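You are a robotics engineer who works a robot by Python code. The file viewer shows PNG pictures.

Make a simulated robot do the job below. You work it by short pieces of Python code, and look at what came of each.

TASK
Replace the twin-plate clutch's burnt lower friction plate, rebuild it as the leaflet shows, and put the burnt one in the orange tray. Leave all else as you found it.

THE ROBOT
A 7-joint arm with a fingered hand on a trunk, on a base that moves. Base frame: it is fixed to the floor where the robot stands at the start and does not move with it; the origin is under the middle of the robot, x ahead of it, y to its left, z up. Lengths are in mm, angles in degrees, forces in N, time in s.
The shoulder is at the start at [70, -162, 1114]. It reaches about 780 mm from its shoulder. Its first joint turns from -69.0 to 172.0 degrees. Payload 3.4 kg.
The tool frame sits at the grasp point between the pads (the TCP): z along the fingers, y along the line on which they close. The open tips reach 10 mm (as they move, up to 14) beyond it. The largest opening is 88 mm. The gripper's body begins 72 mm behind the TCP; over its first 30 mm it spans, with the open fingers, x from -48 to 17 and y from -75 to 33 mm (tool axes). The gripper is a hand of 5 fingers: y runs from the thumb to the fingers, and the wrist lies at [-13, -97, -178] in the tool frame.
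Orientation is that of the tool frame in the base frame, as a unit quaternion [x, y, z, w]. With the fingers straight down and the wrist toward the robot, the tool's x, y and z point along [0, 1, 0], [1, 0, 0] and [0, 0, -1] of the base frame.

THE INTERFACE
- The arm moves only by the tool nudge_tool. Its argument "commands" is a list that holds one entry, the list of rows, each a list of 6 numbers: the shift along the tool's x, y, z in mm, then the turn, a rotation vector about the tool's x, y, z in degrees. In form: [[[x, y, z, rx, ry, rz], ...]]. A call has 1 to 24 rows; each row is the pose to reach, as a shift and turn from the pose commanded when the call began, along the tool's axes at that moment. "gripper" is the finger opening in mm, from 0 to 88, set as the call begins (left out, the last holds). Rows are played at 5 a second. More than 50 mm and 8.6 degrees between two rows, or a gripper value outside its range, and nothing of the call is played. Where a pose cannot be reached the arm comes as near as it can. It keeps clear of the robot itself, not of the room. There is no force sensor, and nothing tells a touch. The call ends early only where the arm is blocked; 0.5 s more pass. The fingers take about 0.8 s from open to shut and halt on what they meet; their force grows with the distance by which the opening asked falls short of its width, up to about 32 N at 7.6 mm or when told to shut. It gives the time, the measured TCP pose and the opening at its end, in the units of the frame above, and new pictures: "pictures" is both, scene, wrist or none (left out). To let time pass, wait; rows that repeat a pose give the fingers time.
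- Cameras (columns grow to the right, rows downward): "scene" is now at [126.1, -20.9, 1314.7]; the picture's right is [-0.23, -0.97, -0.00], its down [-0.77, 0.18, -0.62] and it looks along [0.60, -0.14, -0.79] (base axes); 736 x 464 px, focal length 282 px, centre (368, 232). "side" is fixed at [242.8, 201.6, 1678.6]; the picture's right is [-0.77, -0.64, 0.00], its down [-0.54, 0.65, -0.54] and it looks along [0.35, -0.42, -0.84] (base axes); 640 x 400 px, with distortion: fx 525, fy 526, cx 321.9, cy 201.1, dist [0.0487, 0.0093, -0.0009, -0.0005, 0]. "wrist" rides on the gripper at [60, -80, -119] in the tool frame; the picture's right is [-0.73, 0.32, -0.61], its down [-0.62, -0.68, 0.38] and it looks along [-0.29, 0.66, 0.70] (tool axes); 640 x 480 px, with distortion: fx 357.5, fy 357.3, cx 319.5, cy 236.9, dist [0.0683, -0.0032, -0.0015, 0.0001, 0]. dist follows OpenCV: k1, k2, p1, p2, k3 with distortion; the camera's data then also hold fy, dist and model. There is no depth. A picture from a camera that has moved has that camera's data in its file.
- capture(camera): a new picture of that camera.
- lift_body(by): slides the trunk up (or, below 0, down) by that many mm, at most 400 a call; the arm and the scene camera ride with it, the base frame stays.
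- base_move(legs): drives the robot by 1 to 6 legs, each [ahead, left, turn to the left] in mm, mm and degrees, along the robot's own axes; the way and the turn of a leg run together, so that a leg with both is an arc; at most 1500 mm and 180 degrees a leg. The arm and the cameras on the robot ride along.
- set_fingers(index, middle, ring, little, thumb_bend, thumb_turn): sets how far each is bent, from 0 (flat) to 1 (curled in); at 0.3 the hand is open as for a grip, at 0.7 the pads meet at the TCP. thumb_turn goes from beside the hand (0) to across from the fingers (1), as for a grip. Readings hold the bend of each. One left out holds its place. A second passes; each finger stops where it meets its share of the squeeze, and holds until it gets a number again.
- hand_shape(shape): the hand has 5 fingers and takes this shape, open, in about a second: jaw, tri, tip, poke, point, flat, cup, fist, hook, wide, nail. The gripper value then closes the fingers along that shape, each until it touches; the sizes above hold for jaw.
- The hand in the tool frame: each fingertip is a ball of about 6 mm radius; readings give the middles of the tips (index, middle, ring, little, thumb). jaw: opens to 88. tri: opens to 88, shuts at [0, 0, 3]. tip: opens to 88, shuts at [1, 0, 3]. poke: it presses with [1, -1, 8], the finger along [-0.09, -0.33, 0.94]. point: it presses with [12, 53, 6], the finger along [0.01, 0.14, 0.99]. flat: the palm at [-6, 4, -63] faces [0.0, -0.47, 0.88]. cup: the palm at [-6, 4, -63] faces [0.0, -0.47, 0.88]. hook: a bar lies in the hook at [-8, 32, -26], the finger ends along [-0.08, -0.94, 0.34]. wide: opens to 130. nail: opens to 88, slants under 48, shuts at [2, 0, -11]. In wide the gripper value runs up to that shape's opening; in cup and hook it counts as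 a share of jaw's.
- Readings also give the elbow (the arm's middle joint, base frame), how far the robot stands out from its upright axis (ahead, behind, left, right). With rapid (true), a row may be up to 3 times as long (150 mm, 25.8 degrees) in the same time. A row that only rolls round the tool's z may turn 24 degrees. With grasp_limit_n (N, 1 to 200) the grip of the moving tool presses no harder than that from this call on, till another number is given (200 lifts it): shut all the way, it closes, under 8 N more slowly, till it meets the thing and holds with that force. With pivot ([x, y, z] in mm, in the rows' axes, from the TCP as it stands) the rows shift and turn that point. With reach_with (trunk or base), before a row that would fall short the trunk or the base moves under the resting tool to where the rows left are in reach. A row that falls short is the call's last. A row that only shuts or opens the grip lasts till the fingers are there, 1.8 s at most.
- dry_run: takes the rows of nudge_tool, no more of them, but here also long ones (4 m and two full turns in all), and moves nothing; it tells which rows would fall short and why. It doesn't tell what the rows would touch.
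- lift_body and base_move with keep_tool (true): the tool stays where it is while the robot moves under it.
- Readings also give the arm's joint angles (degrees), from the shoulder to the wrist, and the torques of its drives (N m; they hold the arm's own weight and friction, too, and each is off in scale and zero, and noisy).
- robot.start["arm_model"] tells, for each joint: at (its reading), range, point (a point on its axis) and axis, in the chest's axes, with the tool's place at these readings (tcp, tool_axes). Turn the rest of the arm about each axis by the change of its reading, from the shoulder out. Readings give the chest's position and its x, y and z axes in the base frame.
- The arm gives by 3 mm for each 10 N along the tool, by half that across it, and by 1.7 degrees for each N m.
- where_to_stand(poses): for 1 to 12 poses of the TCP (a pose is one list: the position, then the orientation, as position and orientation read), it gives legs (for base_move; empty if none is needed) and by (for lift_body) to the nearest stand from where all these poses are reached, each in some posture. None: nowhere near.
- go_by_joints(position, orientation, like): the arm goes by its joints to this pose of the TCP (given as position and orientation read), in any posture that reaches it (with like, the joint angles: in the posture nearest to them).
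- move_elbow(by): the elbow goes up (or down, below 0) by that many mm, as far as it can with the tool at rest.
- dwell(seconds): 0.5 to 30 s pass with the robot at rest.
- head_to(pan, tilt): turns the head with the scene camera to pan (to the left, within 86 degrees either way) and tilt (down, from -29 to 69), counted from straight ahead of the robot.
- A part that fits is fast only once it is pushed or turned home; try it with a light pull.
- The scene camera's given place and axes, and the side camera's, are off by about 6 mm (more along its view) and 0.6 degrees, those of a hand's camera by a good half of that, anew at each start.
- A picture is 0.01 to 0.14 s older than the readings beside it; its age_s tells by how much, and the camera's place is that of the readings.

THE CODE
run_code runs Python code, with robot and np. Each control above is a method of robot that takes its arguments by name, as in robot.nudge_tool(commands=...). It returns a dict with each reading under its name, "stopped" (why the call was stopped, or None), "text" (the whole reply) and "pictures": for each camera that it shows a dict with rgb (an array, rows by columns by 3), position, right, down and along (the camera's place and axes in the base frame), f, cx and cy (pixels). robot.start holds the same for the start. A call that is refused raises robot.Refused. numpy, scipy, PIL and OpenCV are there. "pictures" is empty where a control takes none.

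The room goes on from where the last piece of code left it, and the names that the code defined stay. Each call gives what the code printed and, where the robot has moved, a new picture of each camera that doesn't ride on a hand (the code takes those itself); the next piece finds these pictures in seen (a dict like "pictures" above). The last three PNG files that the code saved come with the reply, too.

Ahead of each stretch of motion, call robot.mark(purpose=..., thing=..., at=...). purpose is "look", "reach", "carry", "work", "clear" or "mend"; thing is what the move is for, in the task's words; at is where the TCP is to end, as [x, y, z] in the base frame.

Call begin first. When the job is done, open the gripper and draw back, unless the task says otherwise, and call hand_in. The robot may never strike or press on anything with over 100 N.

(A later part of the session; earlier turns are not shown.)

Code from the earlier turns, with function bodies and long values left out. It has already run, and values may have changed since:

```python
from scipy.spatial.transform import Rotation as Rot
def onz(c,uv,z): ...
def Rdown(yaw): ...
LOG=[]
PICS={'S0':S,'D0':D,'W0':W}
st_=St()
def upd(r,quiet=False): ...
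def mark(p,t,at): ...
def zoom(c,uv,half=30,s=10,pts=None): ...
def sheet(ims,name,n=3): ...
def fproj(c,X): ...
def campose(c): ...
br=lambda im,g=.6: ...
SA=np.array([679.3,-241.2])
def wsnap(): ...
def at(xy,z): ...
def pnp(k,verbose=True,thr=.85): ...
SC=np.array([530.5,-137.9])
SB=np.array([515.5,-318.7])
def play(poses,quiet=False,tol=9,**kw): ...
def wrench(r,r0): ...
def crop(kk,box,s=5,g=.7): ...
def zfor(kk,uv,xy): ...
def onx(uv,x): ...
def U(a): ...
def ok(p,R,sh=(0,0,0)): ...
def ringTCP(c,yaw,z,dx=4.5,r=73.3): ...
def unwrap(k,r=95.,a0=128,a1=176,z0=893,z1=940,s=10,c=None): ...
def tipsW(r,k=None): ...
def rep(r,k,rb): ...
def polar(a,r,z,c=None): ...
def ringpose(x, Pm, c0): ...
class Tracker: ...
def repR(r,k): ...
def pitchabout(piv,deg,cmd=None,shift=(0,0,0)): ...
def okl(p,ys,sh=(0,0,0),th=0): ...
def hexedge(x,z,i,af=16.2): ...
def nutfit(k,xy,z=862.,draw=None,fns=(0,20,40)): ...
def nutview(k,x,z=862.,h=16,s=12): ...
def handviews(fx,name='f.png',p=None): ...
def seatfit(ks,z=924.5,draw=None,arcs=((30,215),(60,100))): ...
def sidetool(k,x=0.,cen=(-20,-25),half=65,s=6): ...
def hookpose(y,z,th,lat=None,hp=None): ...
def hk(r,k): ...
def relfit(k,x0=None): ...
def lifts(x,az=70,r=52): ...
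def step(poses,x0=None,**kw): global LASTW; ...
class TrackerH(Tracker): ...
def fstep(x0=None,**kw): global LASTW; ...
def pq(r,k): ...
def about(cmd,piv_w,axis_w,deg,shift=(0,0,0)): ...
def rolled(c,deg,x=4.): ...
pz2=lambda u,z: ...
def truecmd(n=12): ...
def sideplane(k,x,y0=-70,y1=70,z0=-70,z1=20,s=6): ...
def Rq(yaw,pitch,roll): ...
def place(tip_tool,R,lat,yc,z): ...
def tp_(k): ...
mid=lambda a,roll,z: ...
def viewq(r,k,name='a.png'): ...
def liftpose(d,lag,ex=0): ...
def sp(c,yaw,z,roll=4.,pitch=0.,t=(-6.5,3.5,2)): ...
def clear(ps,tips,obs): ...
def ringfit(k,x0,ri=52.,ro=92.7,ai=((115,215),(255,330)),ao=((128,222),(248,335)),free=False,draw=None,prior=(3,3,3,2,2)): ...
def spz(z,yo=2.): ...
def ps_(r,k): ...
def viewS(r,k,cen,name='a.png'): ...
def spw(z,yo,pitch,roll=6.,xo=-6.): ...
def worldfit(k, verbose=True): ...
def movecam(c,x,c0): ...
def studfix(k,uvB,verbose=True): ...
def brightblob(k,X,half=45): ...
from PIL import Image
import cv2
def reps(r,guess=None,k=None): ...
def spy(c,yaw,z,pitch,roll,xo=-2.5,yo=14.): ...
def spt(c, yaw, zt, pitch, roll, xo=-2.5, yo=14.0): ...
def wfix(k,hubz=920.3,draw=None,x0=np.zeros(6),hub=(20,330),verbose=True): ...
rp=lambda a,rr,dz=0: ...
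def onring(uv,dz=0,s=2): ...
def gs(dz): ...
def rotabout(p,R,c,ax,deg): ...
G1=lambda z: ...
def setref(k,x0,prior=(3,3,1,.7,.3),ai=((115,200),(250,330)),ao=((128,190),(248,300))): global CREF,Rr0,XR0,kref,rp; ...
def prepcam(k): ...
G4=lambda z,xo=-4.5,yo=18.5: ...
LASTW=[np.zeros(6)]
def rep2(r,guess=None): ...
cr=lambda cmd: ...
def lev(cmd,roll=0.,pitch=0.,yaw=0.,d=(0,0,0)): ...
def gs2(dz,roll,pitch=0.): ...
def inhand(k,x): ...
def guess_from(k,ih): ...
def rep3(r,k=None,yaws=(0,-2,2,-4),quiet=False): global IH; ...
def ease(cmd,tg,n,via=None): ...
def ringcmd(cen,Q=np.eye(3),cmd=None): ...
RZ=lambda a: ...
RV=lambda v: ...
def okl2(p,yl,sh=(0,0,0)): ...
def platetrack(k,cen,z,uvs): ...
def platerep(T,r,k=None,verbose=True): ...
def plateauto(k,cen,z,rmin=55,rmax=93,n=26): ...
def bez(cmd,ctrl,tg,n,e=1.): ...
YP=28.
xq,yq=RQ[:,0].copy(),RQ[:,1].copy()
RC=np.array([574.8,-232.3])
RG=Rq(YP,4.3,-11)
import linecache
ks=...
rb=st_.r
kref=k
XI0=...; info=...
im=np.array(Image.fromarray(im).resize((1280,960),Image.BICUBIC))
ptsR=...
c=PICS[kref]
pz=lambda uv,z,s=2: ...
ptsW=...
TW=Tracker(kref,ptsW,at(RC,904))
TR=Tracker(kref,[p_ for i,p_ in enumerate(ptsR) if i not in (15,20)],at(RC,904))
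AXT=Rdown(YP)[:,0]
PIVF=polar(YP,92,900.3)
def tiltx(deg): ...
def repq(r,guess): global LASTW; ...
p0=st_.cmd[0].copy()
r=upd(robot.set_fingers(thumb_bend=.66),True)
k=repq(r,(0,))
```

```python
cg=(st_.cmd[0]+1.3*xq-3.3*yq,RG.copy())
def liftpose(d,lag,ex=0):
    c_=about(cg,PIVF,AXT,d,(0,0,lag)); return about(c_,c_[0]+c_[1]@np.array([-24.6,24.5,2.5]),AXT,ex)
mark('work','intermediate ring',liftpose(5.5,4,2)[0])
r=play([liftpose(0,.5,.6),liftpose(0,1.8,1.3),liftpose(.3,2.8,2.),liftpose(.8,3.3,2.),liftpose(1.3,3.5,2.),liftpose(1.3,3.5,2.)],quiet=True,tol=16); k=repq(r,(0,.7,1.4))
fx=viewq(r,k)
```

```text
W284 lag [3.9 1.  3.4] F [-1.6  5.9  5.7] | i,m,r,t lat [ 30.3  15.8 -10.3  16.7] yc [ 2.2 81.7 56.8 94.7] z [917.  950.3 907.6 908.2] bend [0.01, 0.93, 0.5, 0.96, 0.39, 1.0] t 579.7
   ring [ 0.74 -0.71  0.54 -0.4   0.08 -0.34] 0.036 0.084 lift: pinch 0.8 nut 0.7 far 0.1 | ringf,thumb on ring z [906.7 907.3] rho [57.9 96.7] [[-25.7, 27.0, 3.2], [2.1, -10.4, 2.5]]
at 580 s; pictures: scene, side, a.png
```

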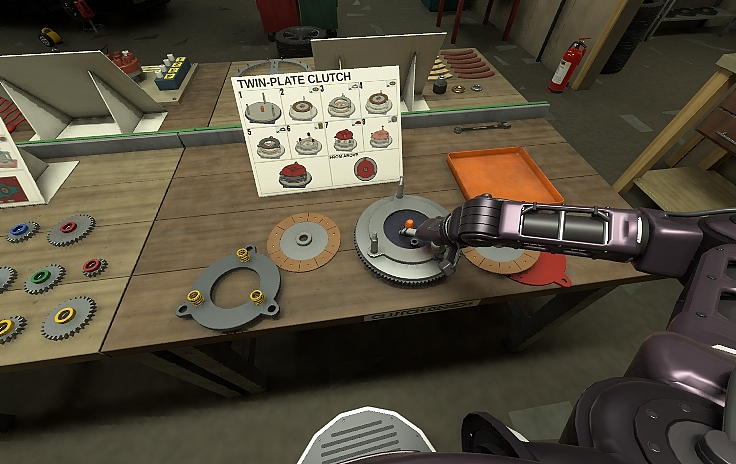

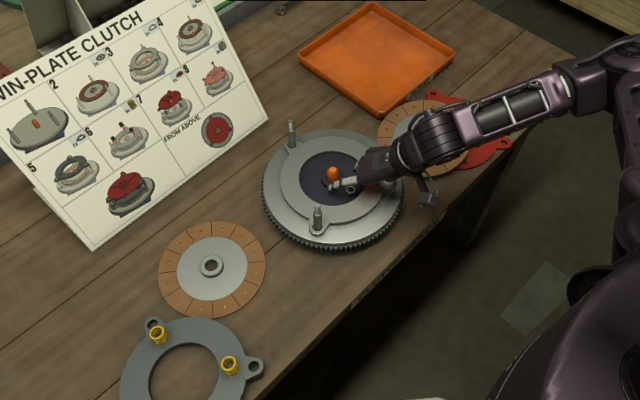

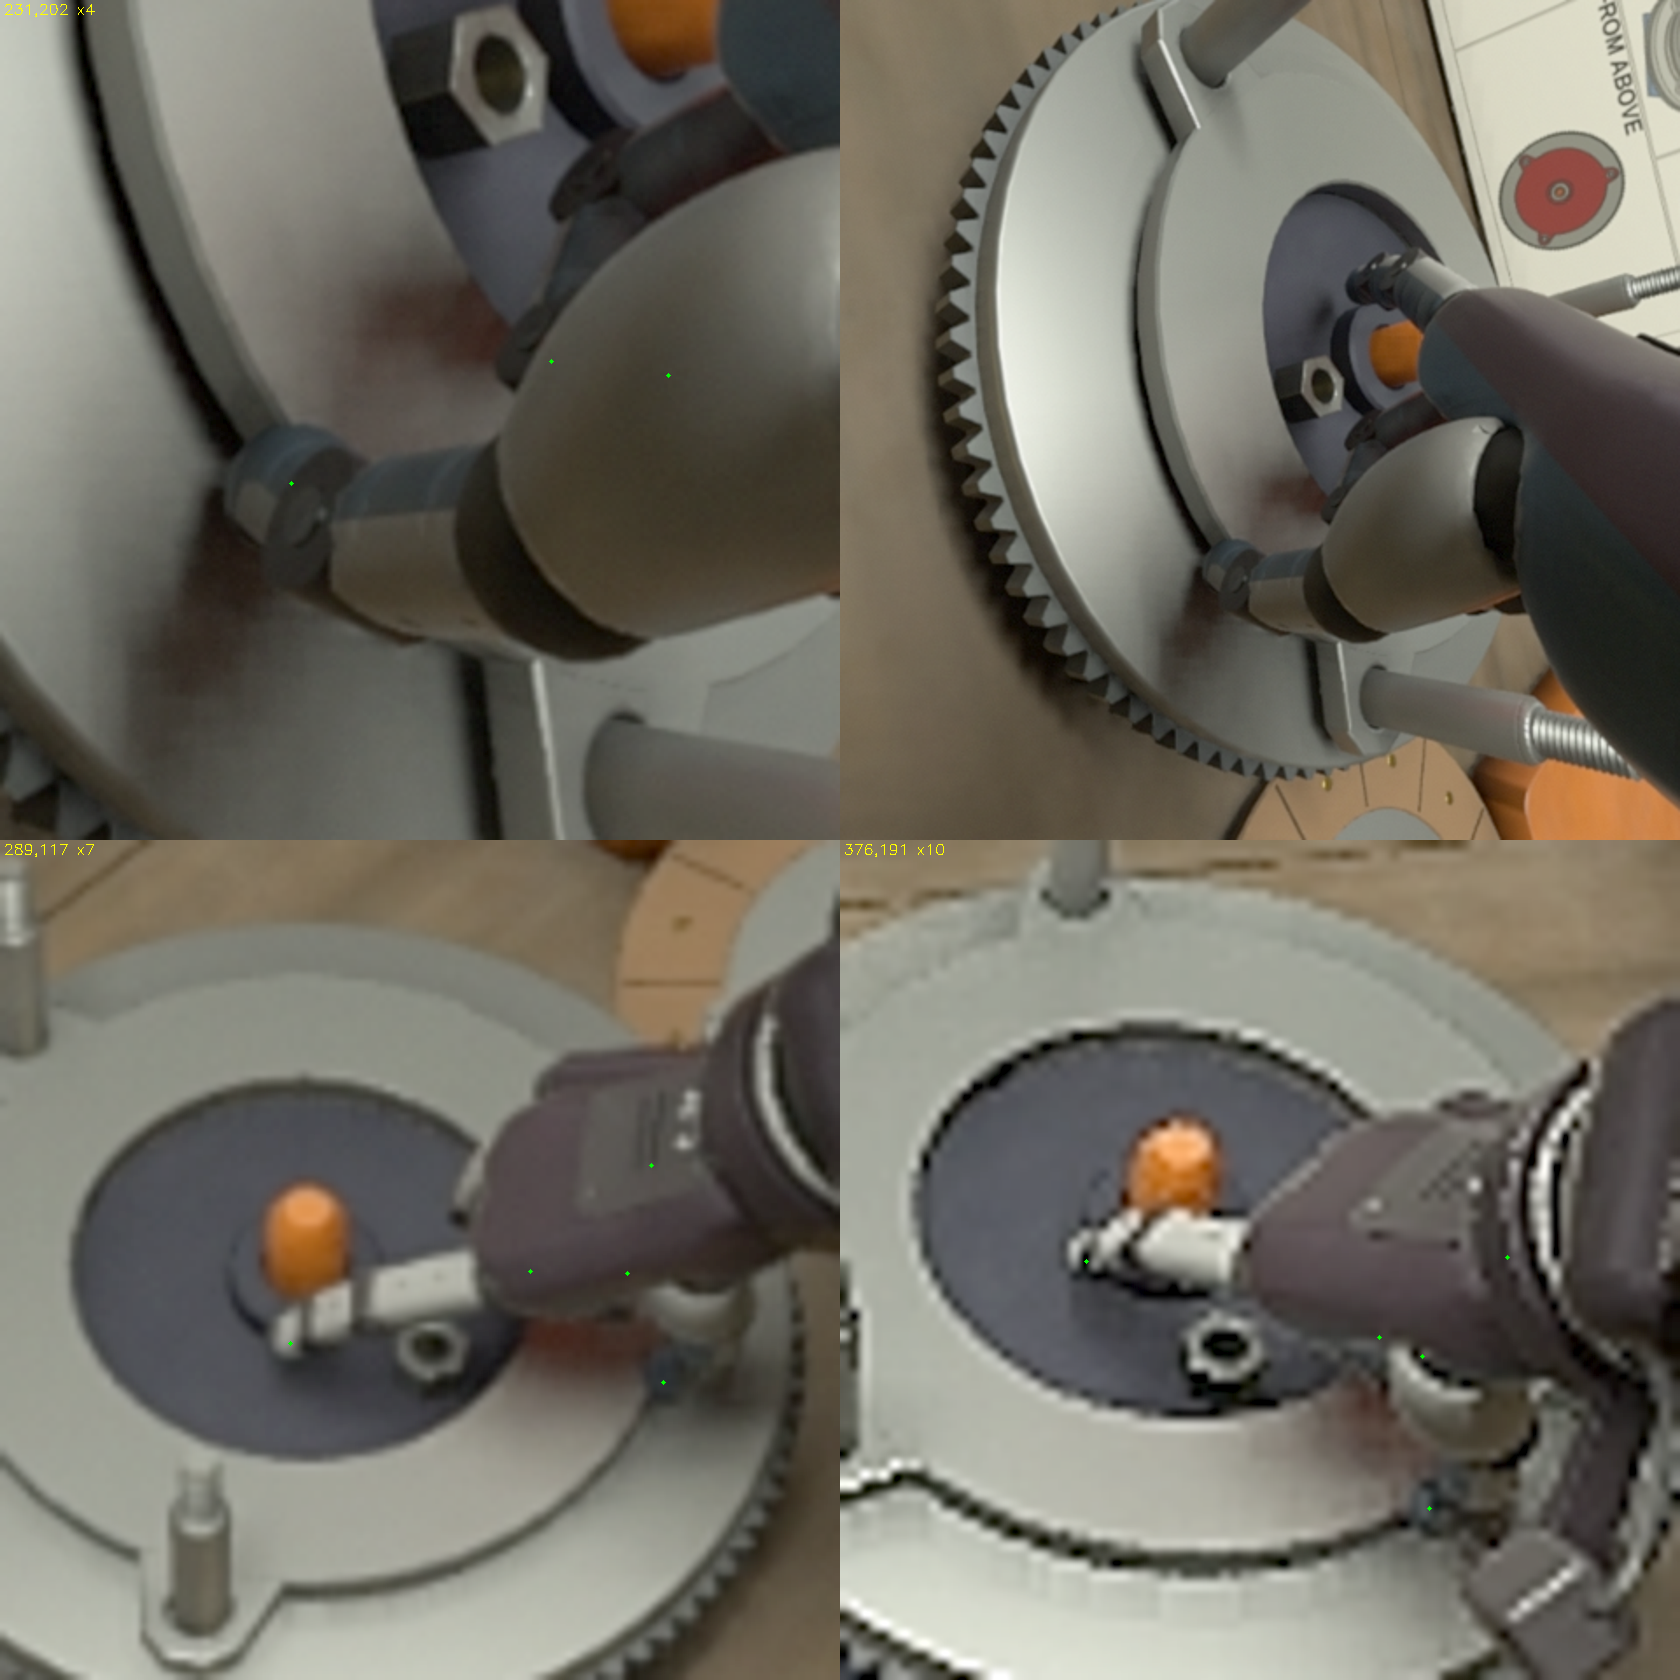

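```python
ims=[]
for kk in ['W181','W183','W185','W186','W187','W188','W189','W190','W191','W192','W283','W284']:
    c=PICS[kk]; p,R=campose(c); T=c['tips']@R.T+p; u=fproj(c,T)
    im=br(zoom(c,u[4]+[15,-5],45,5,pts=u),.6); cv2.putText(im,kk+' '+str(c['tips'][4].tolist())+' z%.1f'%T[4,2],(3,440),0,.55,(255,255,0),1); ims.append(im)
    print(kk,c['tips'][[2,4]].tolist(),np.round(T[[2,4],2],1),'pitch',round(np.degrees(np.arcsin(-R[2,1])),1),np.round(np.linalg.norm(T[[2,4],:2]-RC,axis=1),1))
sheet(ims,'a.png',4)
```

```text
W181 [[-26.4, 17.5, 2.3], [1.0, -58.9, -2.3]] [920.4 920.7] pitch 3.5 [ 50.6 127.7]
W183 [[-24.9, 26.6, 4.0], [-0.8, -20.8, 5.0]] [919.9 915.5] pitch 5.0 [50.5 98.6]
W185 [[-26.0, 26.1, 3.1], [-1.5, -21.6, 4.7]] [919.3 914.1] pitch 5.2 [50.2 98.8]
W186 [[-26.0, 22.0, 2.3], [-6.4, -47.7, 2.4]] [920.  919.7] pitch 5.1 [ 50.2 119.8]
W187 [[-26.0, 22.0, 2.3], [-5.8, -48.3, 0.9]] [920. 921.] pitch 5.1 [ 50.2 120.4]
W188 [[-26.0, 32.1, 3.5], [-1.6, -11.2, 4.0]] [918.8 908.9] pitch -1.7 [51.6 94.9]
W189 [[-25.7, 32.6, 3.4], [-2.0, -7.9, 2.9]] [918.9 912.1] pitch 0.6 [51.5 92.2]
W190 [[-25.7, 32.6, 3.4], [0.6, -7.9, 3.5]] [919.4 912.5] pitch 2.4 [51.3 92.6]
W191 [[-25.1, 34.2, 3.0], [0.5, -8.5, 3.3]] [925.2 920.9] pitch 5.4 [49.9 93.7]
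W192 [[-25.1, 34.2, 3.0], [0.3, -9.5, 4.5]] [932.5 929.3] pitch 7.9 [50. 95.]
W283 [[-24.6, 24.1, 2.2], [1.2, -15.4, 4.0]] [905.7 902.3] pitch 4.6 [58.2 98.5]
W284 [[-25.7, 27.0, 3.2], [2.1, -10.4, 2.5]] [907.6 908.3] pitch 7.8 [58.6 97.1]
at 580 s; pictures: a.png
```

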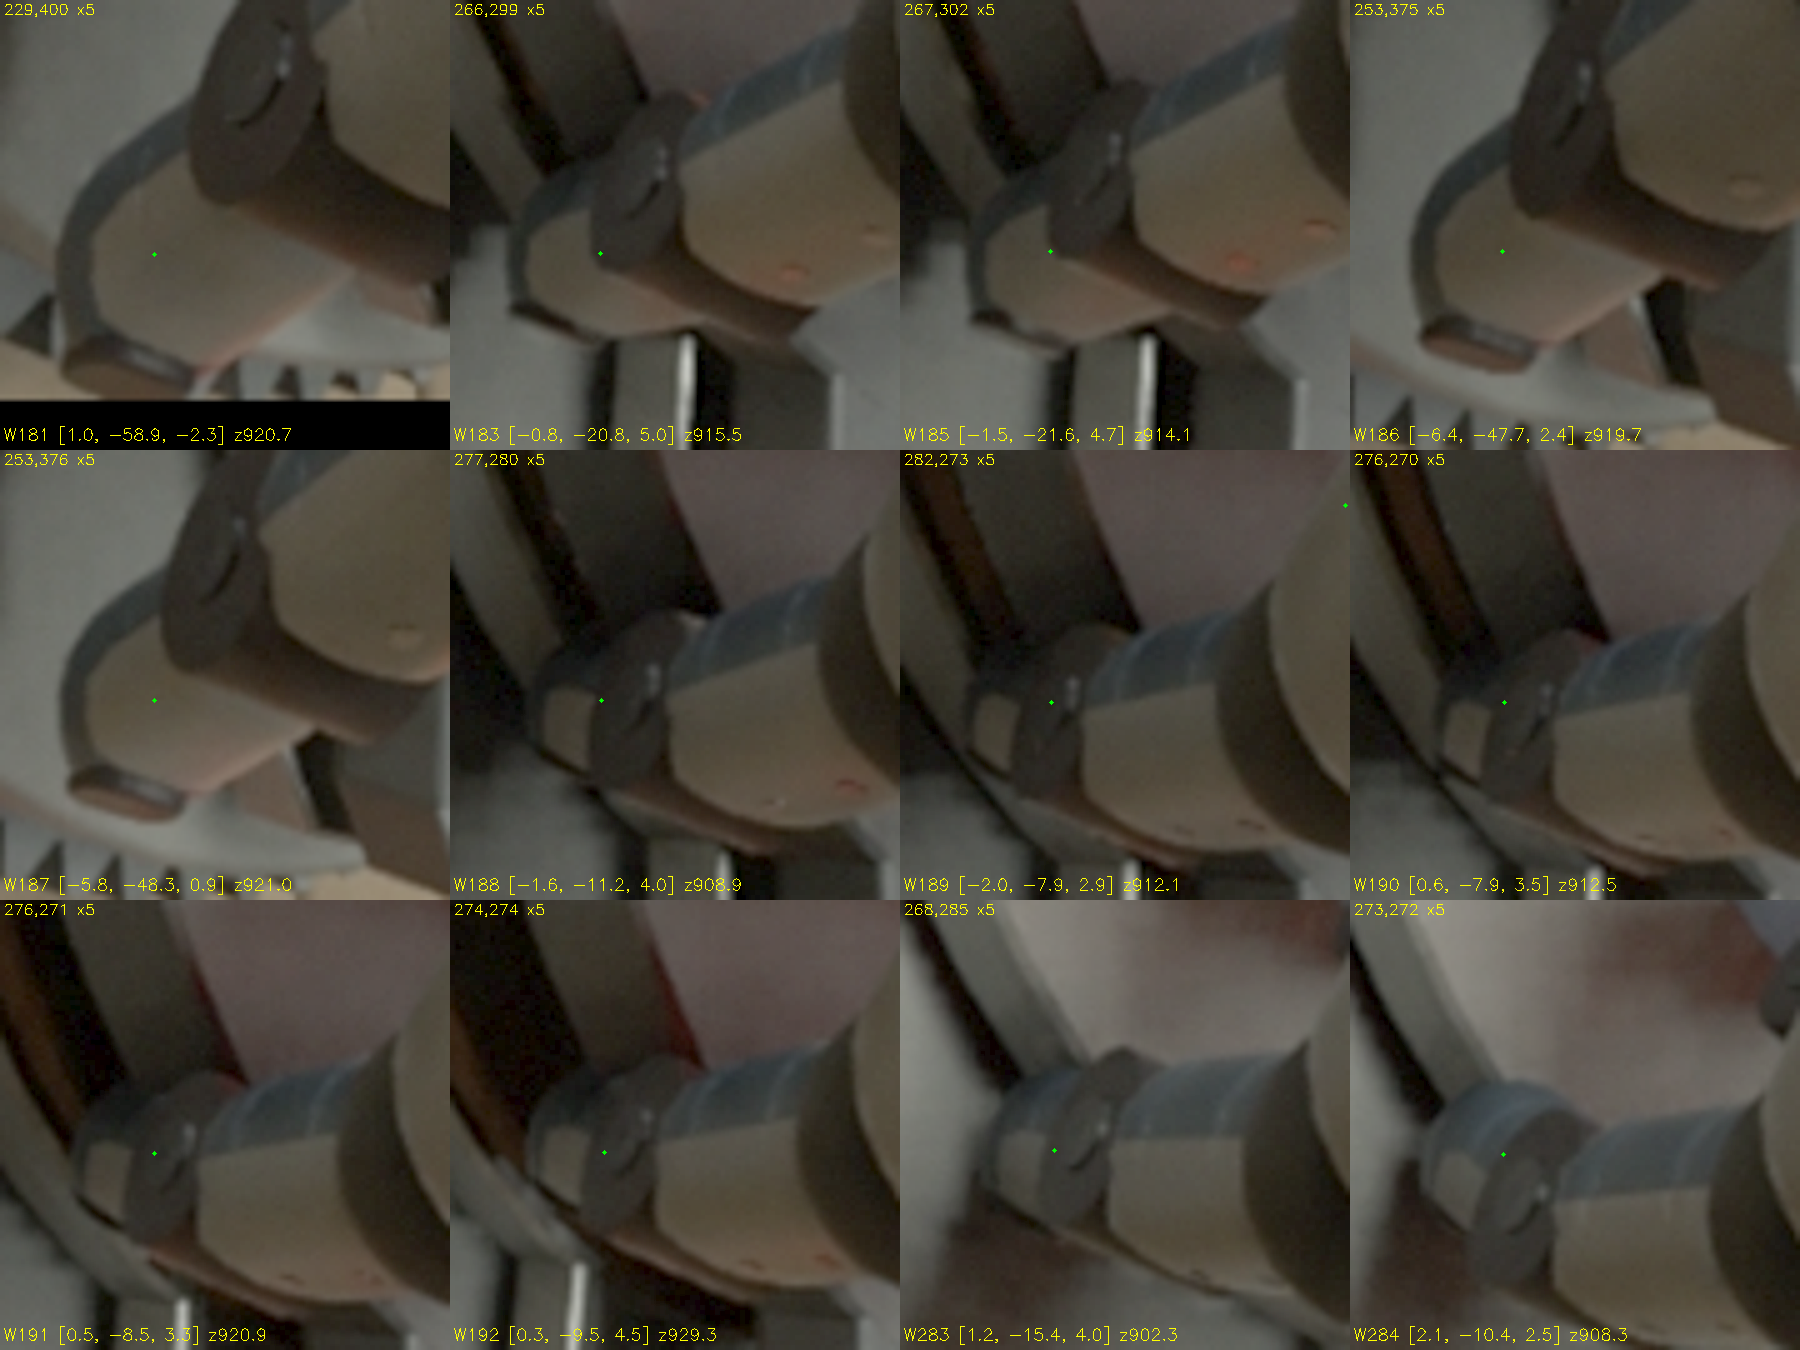

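```python
ims=[]
ws=[kk for kk in PICS if kk[0]=='W' and kk[1:].isdigit() and 'tips' in PICS[kk] and -19<PICS[kk]['tips'][4][1]<-8]
print(ws)
sel=[kk for kk in ws if int(kk[1:])>=197][:20]
for kk in sel:
    c=PICS[kk]; p,R=campose(c); T=c['tips']@R.T+p; u=fproj(c,T)
    im=br(zoom(c,u[4]+[15,-5],45,4,pts=u),.6); cv2.putText(im,kk+' '+str(c['tips'][4].tolist()),(3,350),0,.55,(255,255,0),1); ims.append(im)
sheet(ims,'a.png',5)
for L in LOG[-6:]:
    x,s=wrench(L,rb); print(L['time'],L['position'],np.round(x[:3]@np.c_[xq,yq,[0,0,1]],1),np.round(x[3:]/5@np.c_[xq,yq,[0,0,1]],2),L['bend'])
print(s)
```

```text
['W8', 'W9', 'W10', 'W11', 'W12', 'W14', 'W15', 'W16', 'W17', 'W19', 'W20', 'W21', 'W22', 'W23', 'W24', 'W25', 'W26', 'W27', 'W28', 'W30', 'W31', 'W32', 'W36', 'W37', 'W38', 'W39', 'W40', 'W41', 'W42', 'W43', 'W44', 'W45', 'W46', 'W47', 'W48', 'W49', 'W50', 'W51', 'W52', 'W55', 'W56', 'W57', 'W58', 'W59', 'W60', 'W61', 'W62', 'W63', 'W64', 'W65', 'W66', 'W67', 'W94', 'W119', 'W120', 'W122', 'W123', 'W124', 'W125', 'W144', 'W145', 'W146', 'W147', 'W168', 'W169', 'W188', 'W191', 'W192', 'W193', 'W194', 'W195', 'W196', 'W220', 'W221', 'W229', 'W242', 'W243', 'W253', 'W261', 'W262', 'W273', 'W274', 'W275', 'W283', 'W284']
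574.1 [516.2, -250.2, 917.8] [-0.9 -0.6  1. ] [-0.    0.03  0.02] [0.13, 0.93, 0.71, 0.96, 0.29, 0.97]
574.9 [514.9, -248.9, 915.5] [0. 0. 0.] [0. 0. 0.] [0.04, 0.93, 0.66, 0.96, 0.29, 0.97]
576.0 [514.5, -249.6, 901.4] [ 0.2 -2.3  1.1] [-0.05 -0.    0.  ] [0.0, 0.93, 0.66, 0.96, 0.29, 0.97]
577.1 [503.8, -254.1, 905.5] [ 0.1 -9.7  3.8] [-0.03 -0.03 -0.06] [0.0, 0.93, 0.61, 0.96, 0.29, 0.97]
578.4 [496.3, -257.2, 907.7] [-1.1  2.7 -2.7] [-0.22  0.01 -0.07] [0.01, 0.93, 0.53, 0.96, 0.66, 1.0]
579.7 [493.4, -259.1, 909.3] [-1.2  6.1  5.4] [-0.02  0.03 -0.06] [0.01, 0.93, 0.5, 0.96, 0.39, 1.0]
[0.96 0.73 0.72 0.17 0.22 0.1 ]
at 580 s; pictures: a.png
```

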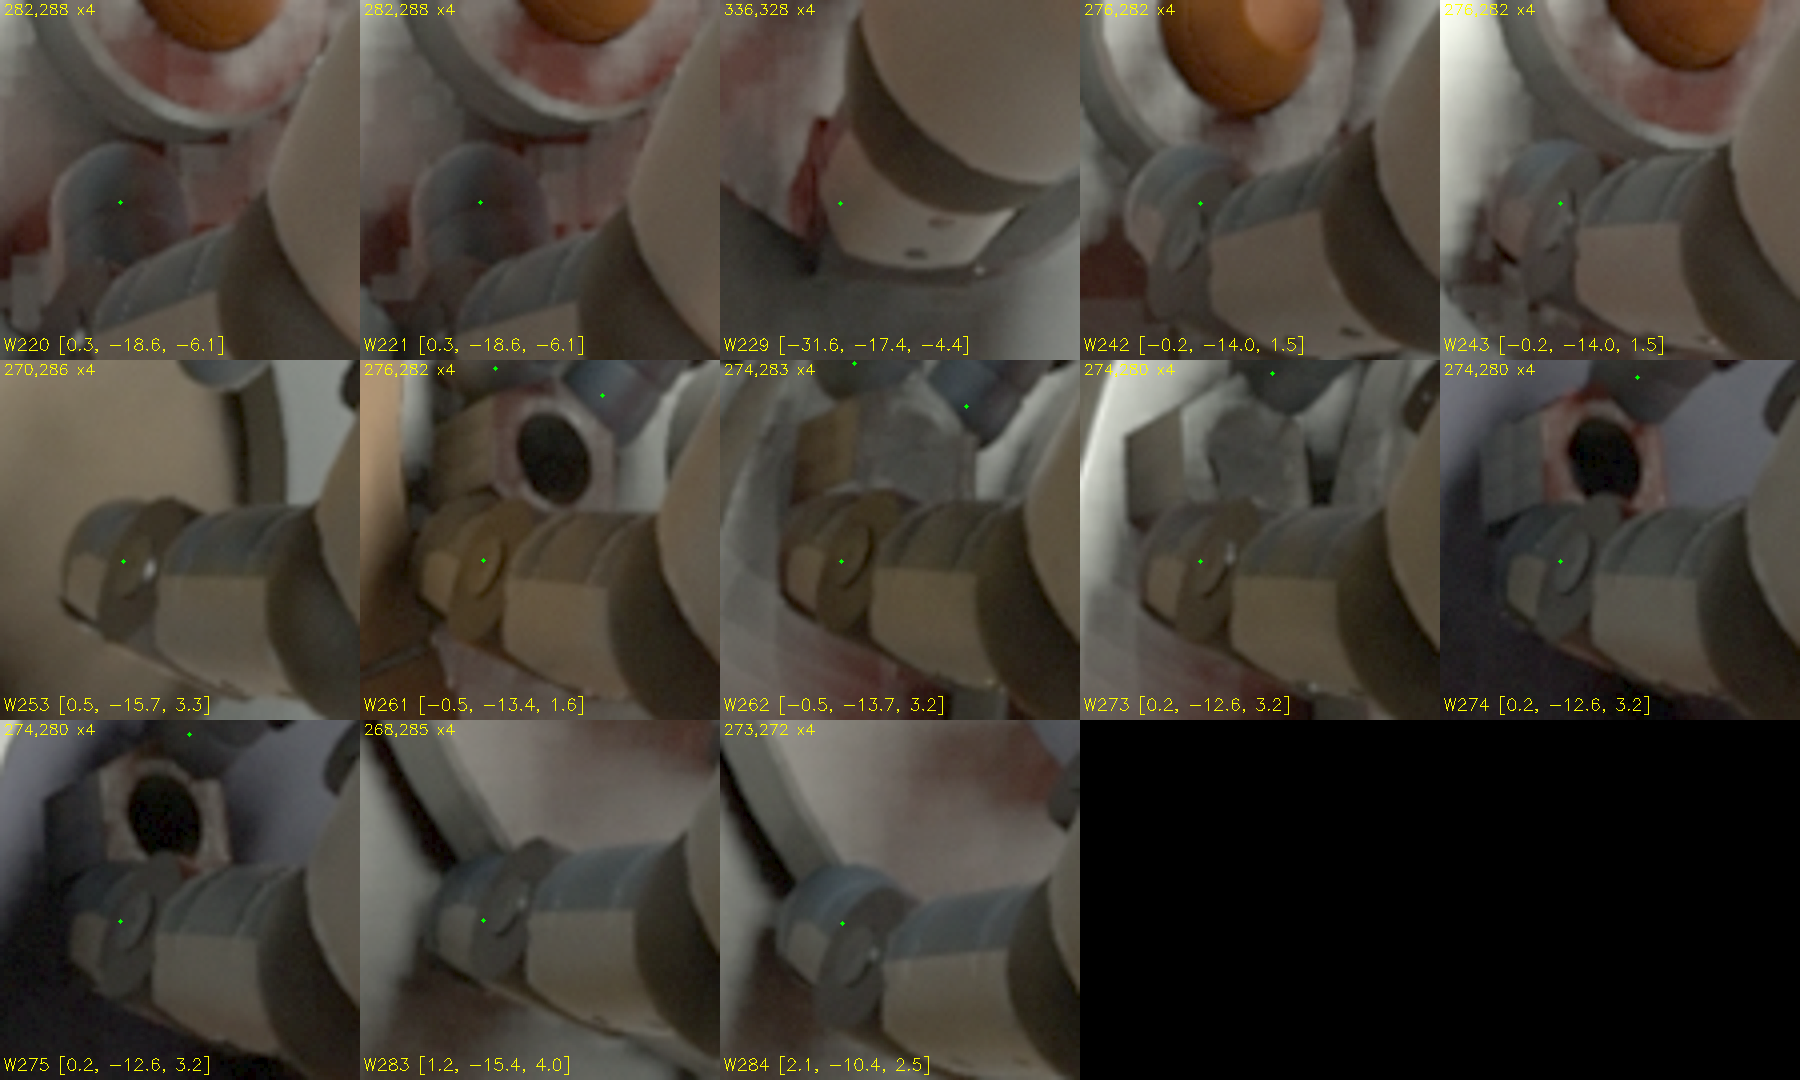

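```python
cg=(cg[0]-2.6*yq+.3*xq,RG.copy())
r=play([liftpose(1.5,3.5,1.8),liftpose(2.0,3.5,1.6),liftpose(2.5,3.5,1.5),liftpose(2.8,3.5,1.5),liftpose(2.8,3.5,1.5)],quiet=True,tol=16); k=repq(r,(0,1.,2.))
fx=viewq(r,k)
```

```text
W285 lag [ 0.  -0.9 -0.2] F [-0.1  0.5 -0.2] | i,m,r,t lat [29.4 16.1 -6.8 29.9] yc [-0.  79.4 77.3 57.1] z [924.3 958.3 923.8 928.8] bend [0.01, 0.93, 0.71, 0.96, 0.98, 0.91] t 580.9
   ring [ 0.45 -0.74  0.16 -0.06 -0.06 -0.15] 0.037 0.085 lift: pinch 0.1 nut 0.1 far 0.2 | ringf,thumb on ring z [923.7 928.7] rho [77.5 64.9] [[-23.2, 4.0, -2.4], [11.5, 23.0, -17.2]]
at 581 s; pictures: scene, side, a.png
```

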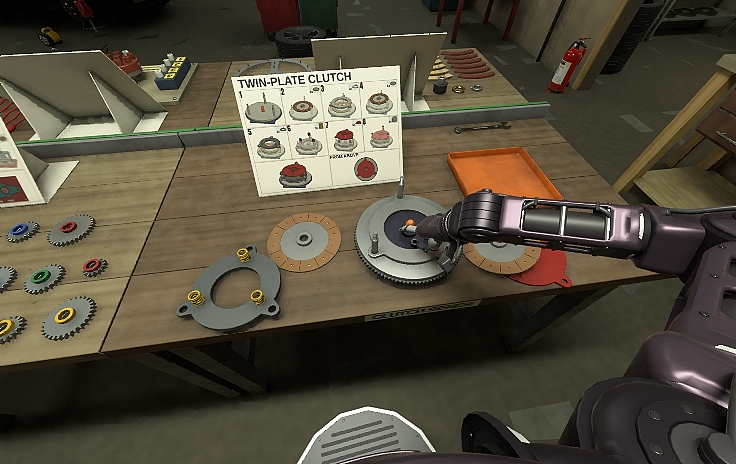

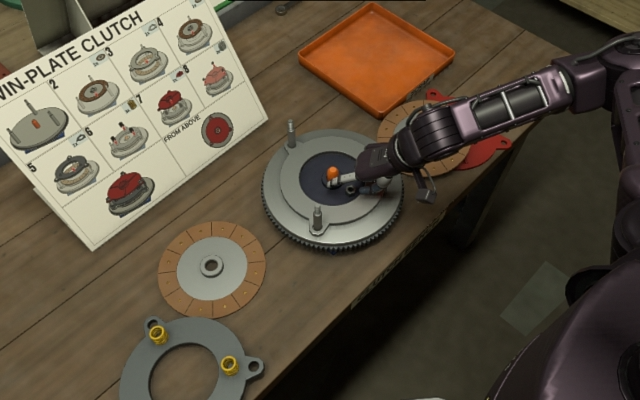

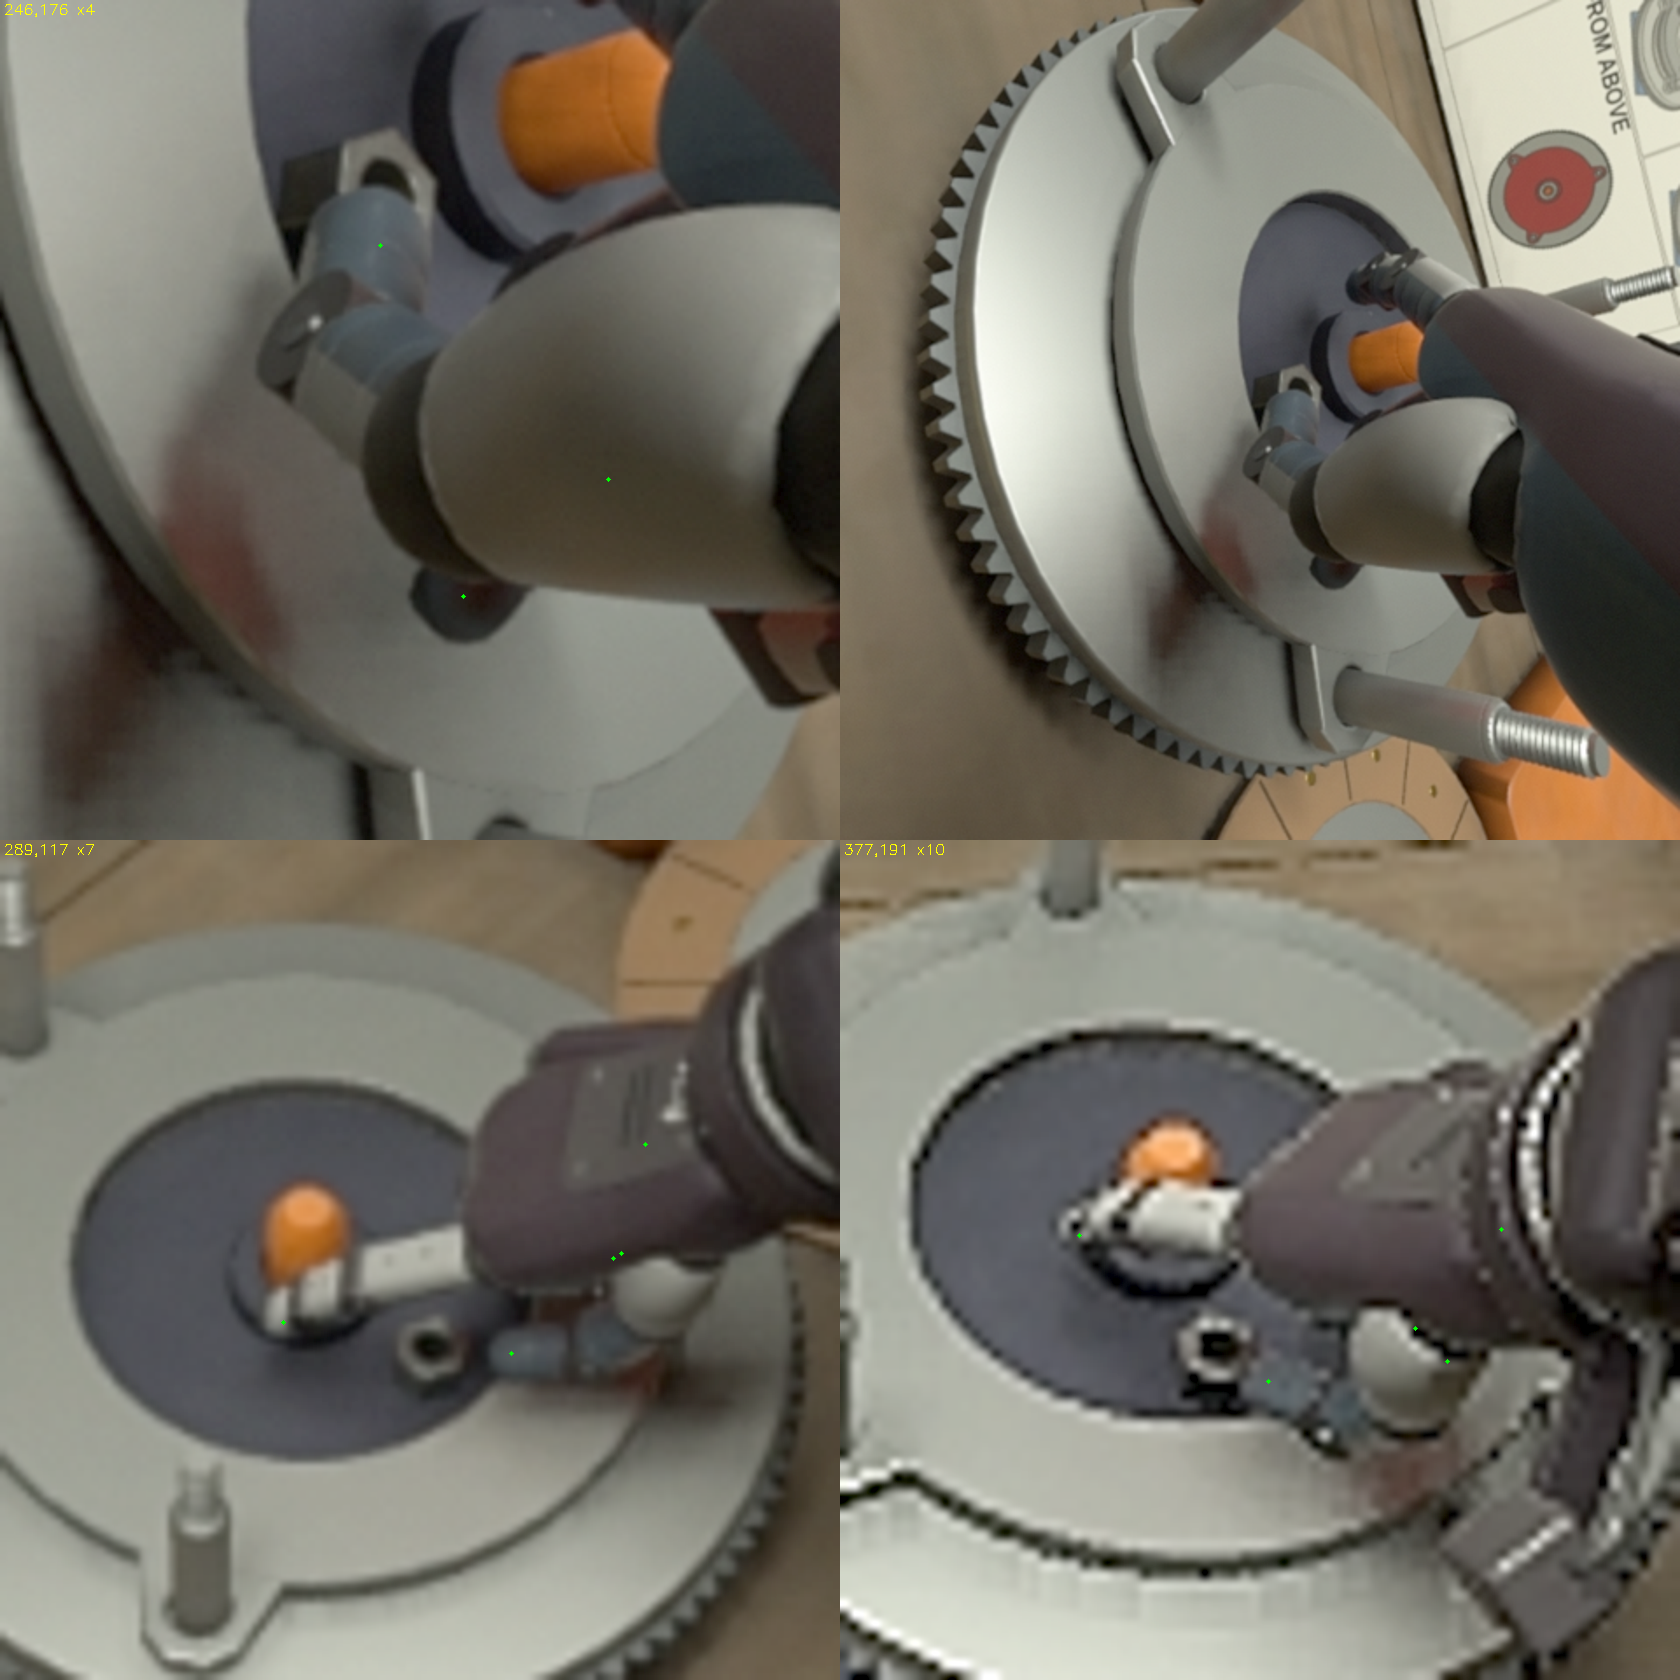

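```python
import re
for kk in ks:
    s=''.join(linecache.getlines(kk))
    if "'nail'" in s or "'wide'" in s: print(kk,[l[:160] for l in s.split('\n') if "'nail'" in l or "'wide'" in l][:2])
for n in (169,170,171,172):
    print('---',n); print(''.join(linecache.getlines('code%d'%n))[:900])
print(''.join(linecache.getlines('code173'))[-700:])
ref=[L for L in LOG if abs(L['time']-421.1)<.06][0]; Bq=np.c_[Rdown(25)[:,0],Rdown(25)[:,1],[0,0,1]]
for L in LOG:
    if 420<L['time']<445: print(round(L['time'],1),np.round(wrench(L,ref)[0][:3]@Bq,1),np.round(tipsW(L)[[2,4],2],1),np.array(L['fingertips'])[[2,4]].tolist())
```

```text
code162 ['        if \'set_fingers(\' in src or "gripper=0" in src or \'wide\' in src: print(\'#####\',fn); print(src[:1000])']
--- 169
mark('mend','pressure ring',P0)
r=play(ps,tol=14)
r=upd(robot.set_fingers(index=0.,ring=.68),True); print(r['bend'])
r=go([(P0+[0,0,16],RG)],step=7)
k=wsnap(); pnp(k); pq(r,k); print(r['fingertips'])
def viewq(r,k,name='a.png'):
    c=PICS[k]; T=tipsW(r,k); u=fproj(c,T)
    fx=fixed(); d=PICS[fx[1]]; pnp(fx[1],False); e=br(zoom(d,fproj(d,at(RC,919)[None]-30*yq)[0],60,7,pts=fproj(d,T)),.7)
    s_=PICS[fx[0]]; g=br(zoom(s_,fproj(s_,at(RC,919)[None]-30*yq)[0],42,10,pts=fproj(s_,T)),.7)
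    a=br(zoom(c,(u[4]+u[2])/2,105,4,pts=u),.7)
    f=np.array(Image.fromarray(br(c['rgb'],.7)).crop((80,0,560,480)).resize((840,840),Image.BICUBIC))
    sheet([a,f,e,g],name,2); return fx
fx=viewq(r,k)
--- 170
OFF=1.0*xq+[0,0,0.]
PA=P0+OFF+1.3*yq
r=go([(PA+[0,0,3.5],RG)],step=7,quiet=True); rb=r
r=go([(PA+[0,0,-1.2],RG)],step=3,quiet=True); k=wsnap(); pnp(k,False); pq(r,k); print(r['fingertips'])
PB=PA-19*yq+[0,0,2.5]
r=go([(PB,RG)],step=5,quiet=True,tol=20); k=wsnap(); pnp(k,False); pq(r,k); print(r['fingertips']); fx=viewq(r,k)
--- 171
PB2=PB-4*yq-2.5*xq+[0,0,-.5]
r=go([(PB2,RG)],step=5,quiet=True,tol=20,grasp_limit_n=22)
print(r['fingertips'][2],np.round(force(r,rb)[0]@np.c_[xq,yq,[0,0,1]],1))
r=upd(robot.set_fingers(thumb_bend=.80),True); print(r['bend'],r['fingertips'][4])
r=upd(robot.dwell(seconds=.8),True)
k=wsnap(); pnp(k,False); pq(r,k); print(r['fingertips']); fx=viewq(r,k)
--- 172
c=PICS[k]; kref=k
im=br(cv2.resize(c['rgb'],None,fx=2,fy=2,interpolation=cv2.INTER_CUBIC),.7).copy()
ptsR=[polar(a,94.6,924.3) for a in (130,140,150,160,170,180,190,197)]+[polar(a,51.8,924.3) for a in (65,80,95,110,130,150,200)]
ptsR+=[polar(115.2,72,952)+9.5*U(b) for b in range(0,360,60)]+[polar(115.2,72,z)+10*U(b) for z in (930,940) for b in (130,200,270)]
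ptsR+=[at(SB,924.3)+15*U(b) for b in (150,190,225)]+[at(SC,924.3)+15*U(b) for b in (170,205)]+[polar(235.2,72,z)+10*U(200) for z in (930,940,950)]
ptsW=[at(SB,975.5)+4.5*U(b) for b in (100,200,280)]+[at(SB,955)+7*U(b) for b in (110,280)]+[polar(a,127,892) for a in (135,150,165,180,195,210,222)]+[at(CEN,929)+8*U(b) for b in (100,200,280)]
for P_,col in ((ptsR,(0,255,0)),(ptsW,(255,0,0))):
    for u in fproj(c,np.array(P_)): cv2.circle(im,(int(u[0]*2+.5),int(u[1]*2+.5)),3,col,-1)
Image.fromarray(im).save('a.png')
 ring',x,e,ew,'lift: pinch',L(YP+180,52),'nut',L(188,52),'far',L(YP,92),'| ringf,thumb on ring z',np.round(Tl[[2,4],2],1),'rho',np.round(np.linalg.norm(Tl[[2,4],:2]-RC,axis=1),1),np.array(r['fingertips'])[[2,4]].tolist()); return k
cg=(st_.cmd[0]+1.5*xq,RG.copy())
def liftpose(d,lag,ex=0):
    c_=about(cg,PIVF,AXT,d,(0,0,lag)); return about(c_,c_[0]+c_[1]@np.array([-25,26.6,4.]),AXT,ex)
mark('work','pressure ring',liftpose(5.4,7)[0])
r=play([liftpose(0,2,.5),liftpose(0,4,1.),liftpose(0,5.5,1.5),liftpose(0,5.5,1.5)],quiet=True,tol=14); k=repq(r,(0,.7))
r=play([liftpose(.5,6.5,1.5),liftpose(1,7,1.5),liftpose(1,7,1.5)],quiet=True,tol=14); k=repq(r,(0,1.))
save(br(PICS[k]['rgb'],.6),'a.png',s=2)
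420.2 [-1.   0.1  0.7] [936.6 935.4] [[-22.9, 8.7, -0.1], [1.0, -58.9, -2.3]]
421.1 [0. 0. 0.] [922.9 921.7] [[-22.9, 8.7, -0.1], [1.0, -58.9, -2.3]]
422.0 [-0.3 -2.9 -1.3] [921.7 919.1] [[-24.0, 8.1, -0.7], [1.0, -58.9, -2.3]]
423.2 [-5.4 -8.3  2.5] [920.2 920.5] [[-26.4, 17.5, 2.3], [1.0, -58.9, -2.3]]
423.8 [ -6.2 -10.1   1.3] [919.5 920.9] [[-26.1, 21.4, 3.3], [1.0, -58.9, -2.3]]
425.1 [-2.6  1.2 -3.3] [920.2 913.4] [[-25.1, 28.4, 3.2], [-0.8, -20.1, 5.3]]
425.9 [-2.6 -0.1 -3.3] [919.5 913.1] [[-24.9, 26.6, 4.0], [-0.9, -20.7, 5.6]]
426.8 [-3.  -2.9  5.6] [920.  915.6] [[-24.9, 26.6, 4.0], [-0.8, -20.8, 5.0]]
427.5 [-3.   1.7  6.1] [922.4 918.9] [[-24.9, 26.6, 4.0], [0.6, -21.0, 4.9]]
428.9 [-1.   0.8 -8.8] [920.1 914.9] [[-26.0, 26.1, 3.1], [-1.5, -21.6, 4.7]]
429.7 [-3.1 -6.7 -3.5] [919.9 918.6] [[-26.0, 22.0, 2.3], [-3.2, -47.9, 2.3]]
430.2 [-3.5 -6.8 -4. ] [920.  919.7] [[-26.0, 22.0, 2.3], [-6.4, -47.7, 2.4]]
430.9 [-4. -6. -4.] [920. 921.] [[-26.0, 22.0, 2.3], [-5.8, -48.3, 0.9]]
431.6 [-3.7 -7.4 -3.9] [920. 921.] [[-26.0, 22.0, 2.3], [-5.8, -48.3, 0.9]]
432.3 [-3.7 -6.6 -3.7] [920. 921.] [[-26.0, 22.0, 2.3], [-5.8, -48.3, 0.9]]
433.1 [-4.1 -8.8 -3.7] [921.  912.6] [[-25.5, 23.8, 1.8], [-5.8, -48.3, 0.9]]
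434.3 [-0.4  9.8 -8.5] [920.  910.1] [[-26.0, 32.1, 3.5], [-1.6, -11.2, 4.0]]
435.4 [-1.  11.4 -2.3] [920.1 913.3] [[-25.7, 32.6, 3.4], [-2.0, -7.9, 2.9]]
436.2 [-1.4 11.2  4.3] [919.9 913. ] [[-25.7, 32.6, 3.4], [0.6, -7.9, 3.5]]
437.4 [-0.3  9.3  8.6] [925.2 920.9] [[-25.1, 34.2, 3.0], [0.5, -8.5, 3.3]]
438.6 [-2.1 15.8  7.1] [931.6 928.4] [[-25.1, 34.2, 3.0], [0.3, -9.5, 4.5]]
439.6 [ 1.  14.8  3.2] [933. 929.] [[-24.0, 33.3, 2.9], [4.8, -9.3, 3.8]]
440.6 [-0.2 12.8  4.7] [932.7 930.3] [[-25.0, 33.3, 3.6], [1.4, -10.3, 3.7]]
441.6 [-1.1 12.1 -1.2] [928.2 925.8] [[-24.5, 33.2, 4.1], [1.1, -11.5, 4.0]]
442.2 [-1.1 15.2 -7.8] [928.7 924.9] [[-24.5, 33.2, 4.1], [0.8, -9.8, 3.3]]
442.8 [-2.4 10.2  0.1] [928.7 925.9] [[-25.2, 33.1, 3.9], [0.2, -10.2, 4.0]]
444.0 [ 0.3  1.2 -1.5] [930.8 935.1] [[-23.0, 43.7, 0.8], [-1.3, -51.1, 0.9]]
at 581 s; pictures: none, as the robot has not moved
```

```python
for kk in ['W182','W183','W184','W185','W188','W190','W191']:
    c=PICS[kk]; p,R=campose(c); T=c['tips']@R.T+p
    best=[]
    for g in (0,1.,2.5):
        x0=[574.8,-232.4,924.3+92*np.radians(g),*(g*AXT[:2])]
        x,info=ringfit(kk,x0,ri=52,ro=95,ai=((115,200),(60,110)),ao=((128,190),),prior=(1,1,2,2,2)); best.append((x,info))
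    x,info=best[1]; n=Rot.from_rotvec(np.radians([x[3],x[4],0])).as_matrix()[:,2]
    top=lambda P:x[2]-(n[:2]@(P[:2]-x[:2]))/n[2]
    print(kk,np.round(x,2),info,'top at finger/thumb',round(top(T[2]),1),round(top(T[4]),1),'tips z',np.round(T[[2,4],2],1),c['tips'][[2,4]].tolist())
sheet([unwrap(kk,92.,150,205,893,940) for kk in ('W182','W183','W184','W185')],'b.png',2)
```

```text
W182 [ 574.67 -233.    924.39   -0.19   -0.02] 6:0.20 10:0.06 11:0.21 top at finger/thumb 924.5 924.5 tips z [918.5 912.2] [[-24.9, 26.6, 4.0], [-0.9, -20.7, 5.6]]
W183 [ 574.43 -233.13  924.87   -0.21    0.09] 7:0.17 10:0.14 12:0.14 top at finger/thumb 925.1 925.2 tips z [919.9 915.5] [[-24.9, 26.6, 4.0], [-0.8, -20.8, 5.0]]
W184 [ 574.49 -233.15  924.29   -0.08    0.12] 7:0.13 10:0.15 12:0.20 top at finger/thumb 924.4 924.5 tips z [921.  917.5] [[-24.9, 26.6, 4.0], [0.6, -21.0, 4.9]]
W185 [ 574.61 -233.18  924.5    -0.29    0.01] 7:0.16 10:0.17 11:0.20 top at finger/thumb 924.7 924.8 tips z [919.3 914.1] [[-26.0, 26.1, 3.1], [-1.5, -21.6, 4.7]]
W188 [ 574.36 -233.36  924.66   -0.01    0.09] 7:0.28 10:0.09 11:0.12 top at finger/thumb 924.7 924.8 tips z [918.8 908.9] [[-26.0, 32.1, 3.5], [-1.6, -11.2, 4.0]]
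W190 [ 574.91 -232.67  926.37   -0.6     0.8 ] 9:0.21 10:0.16 11:0.12 top at finger/thumb 927.2 928.0 tips z [919.4 912.5] [[-25.7, 32.6, 3.4], [0.6, -7.9, 3.5]]
W191 [ 575.06 -232.33  929.7    -1.64    2.67] 8:0.32 10:0.08 11:0.16 top at finger/thumb 932.3 934.8 tips z [925.2 920.9] [[-25.1, 34.2, 3.0], [0.5, -8.5, 3.3]]
at 581 s; pictures: b.png
```

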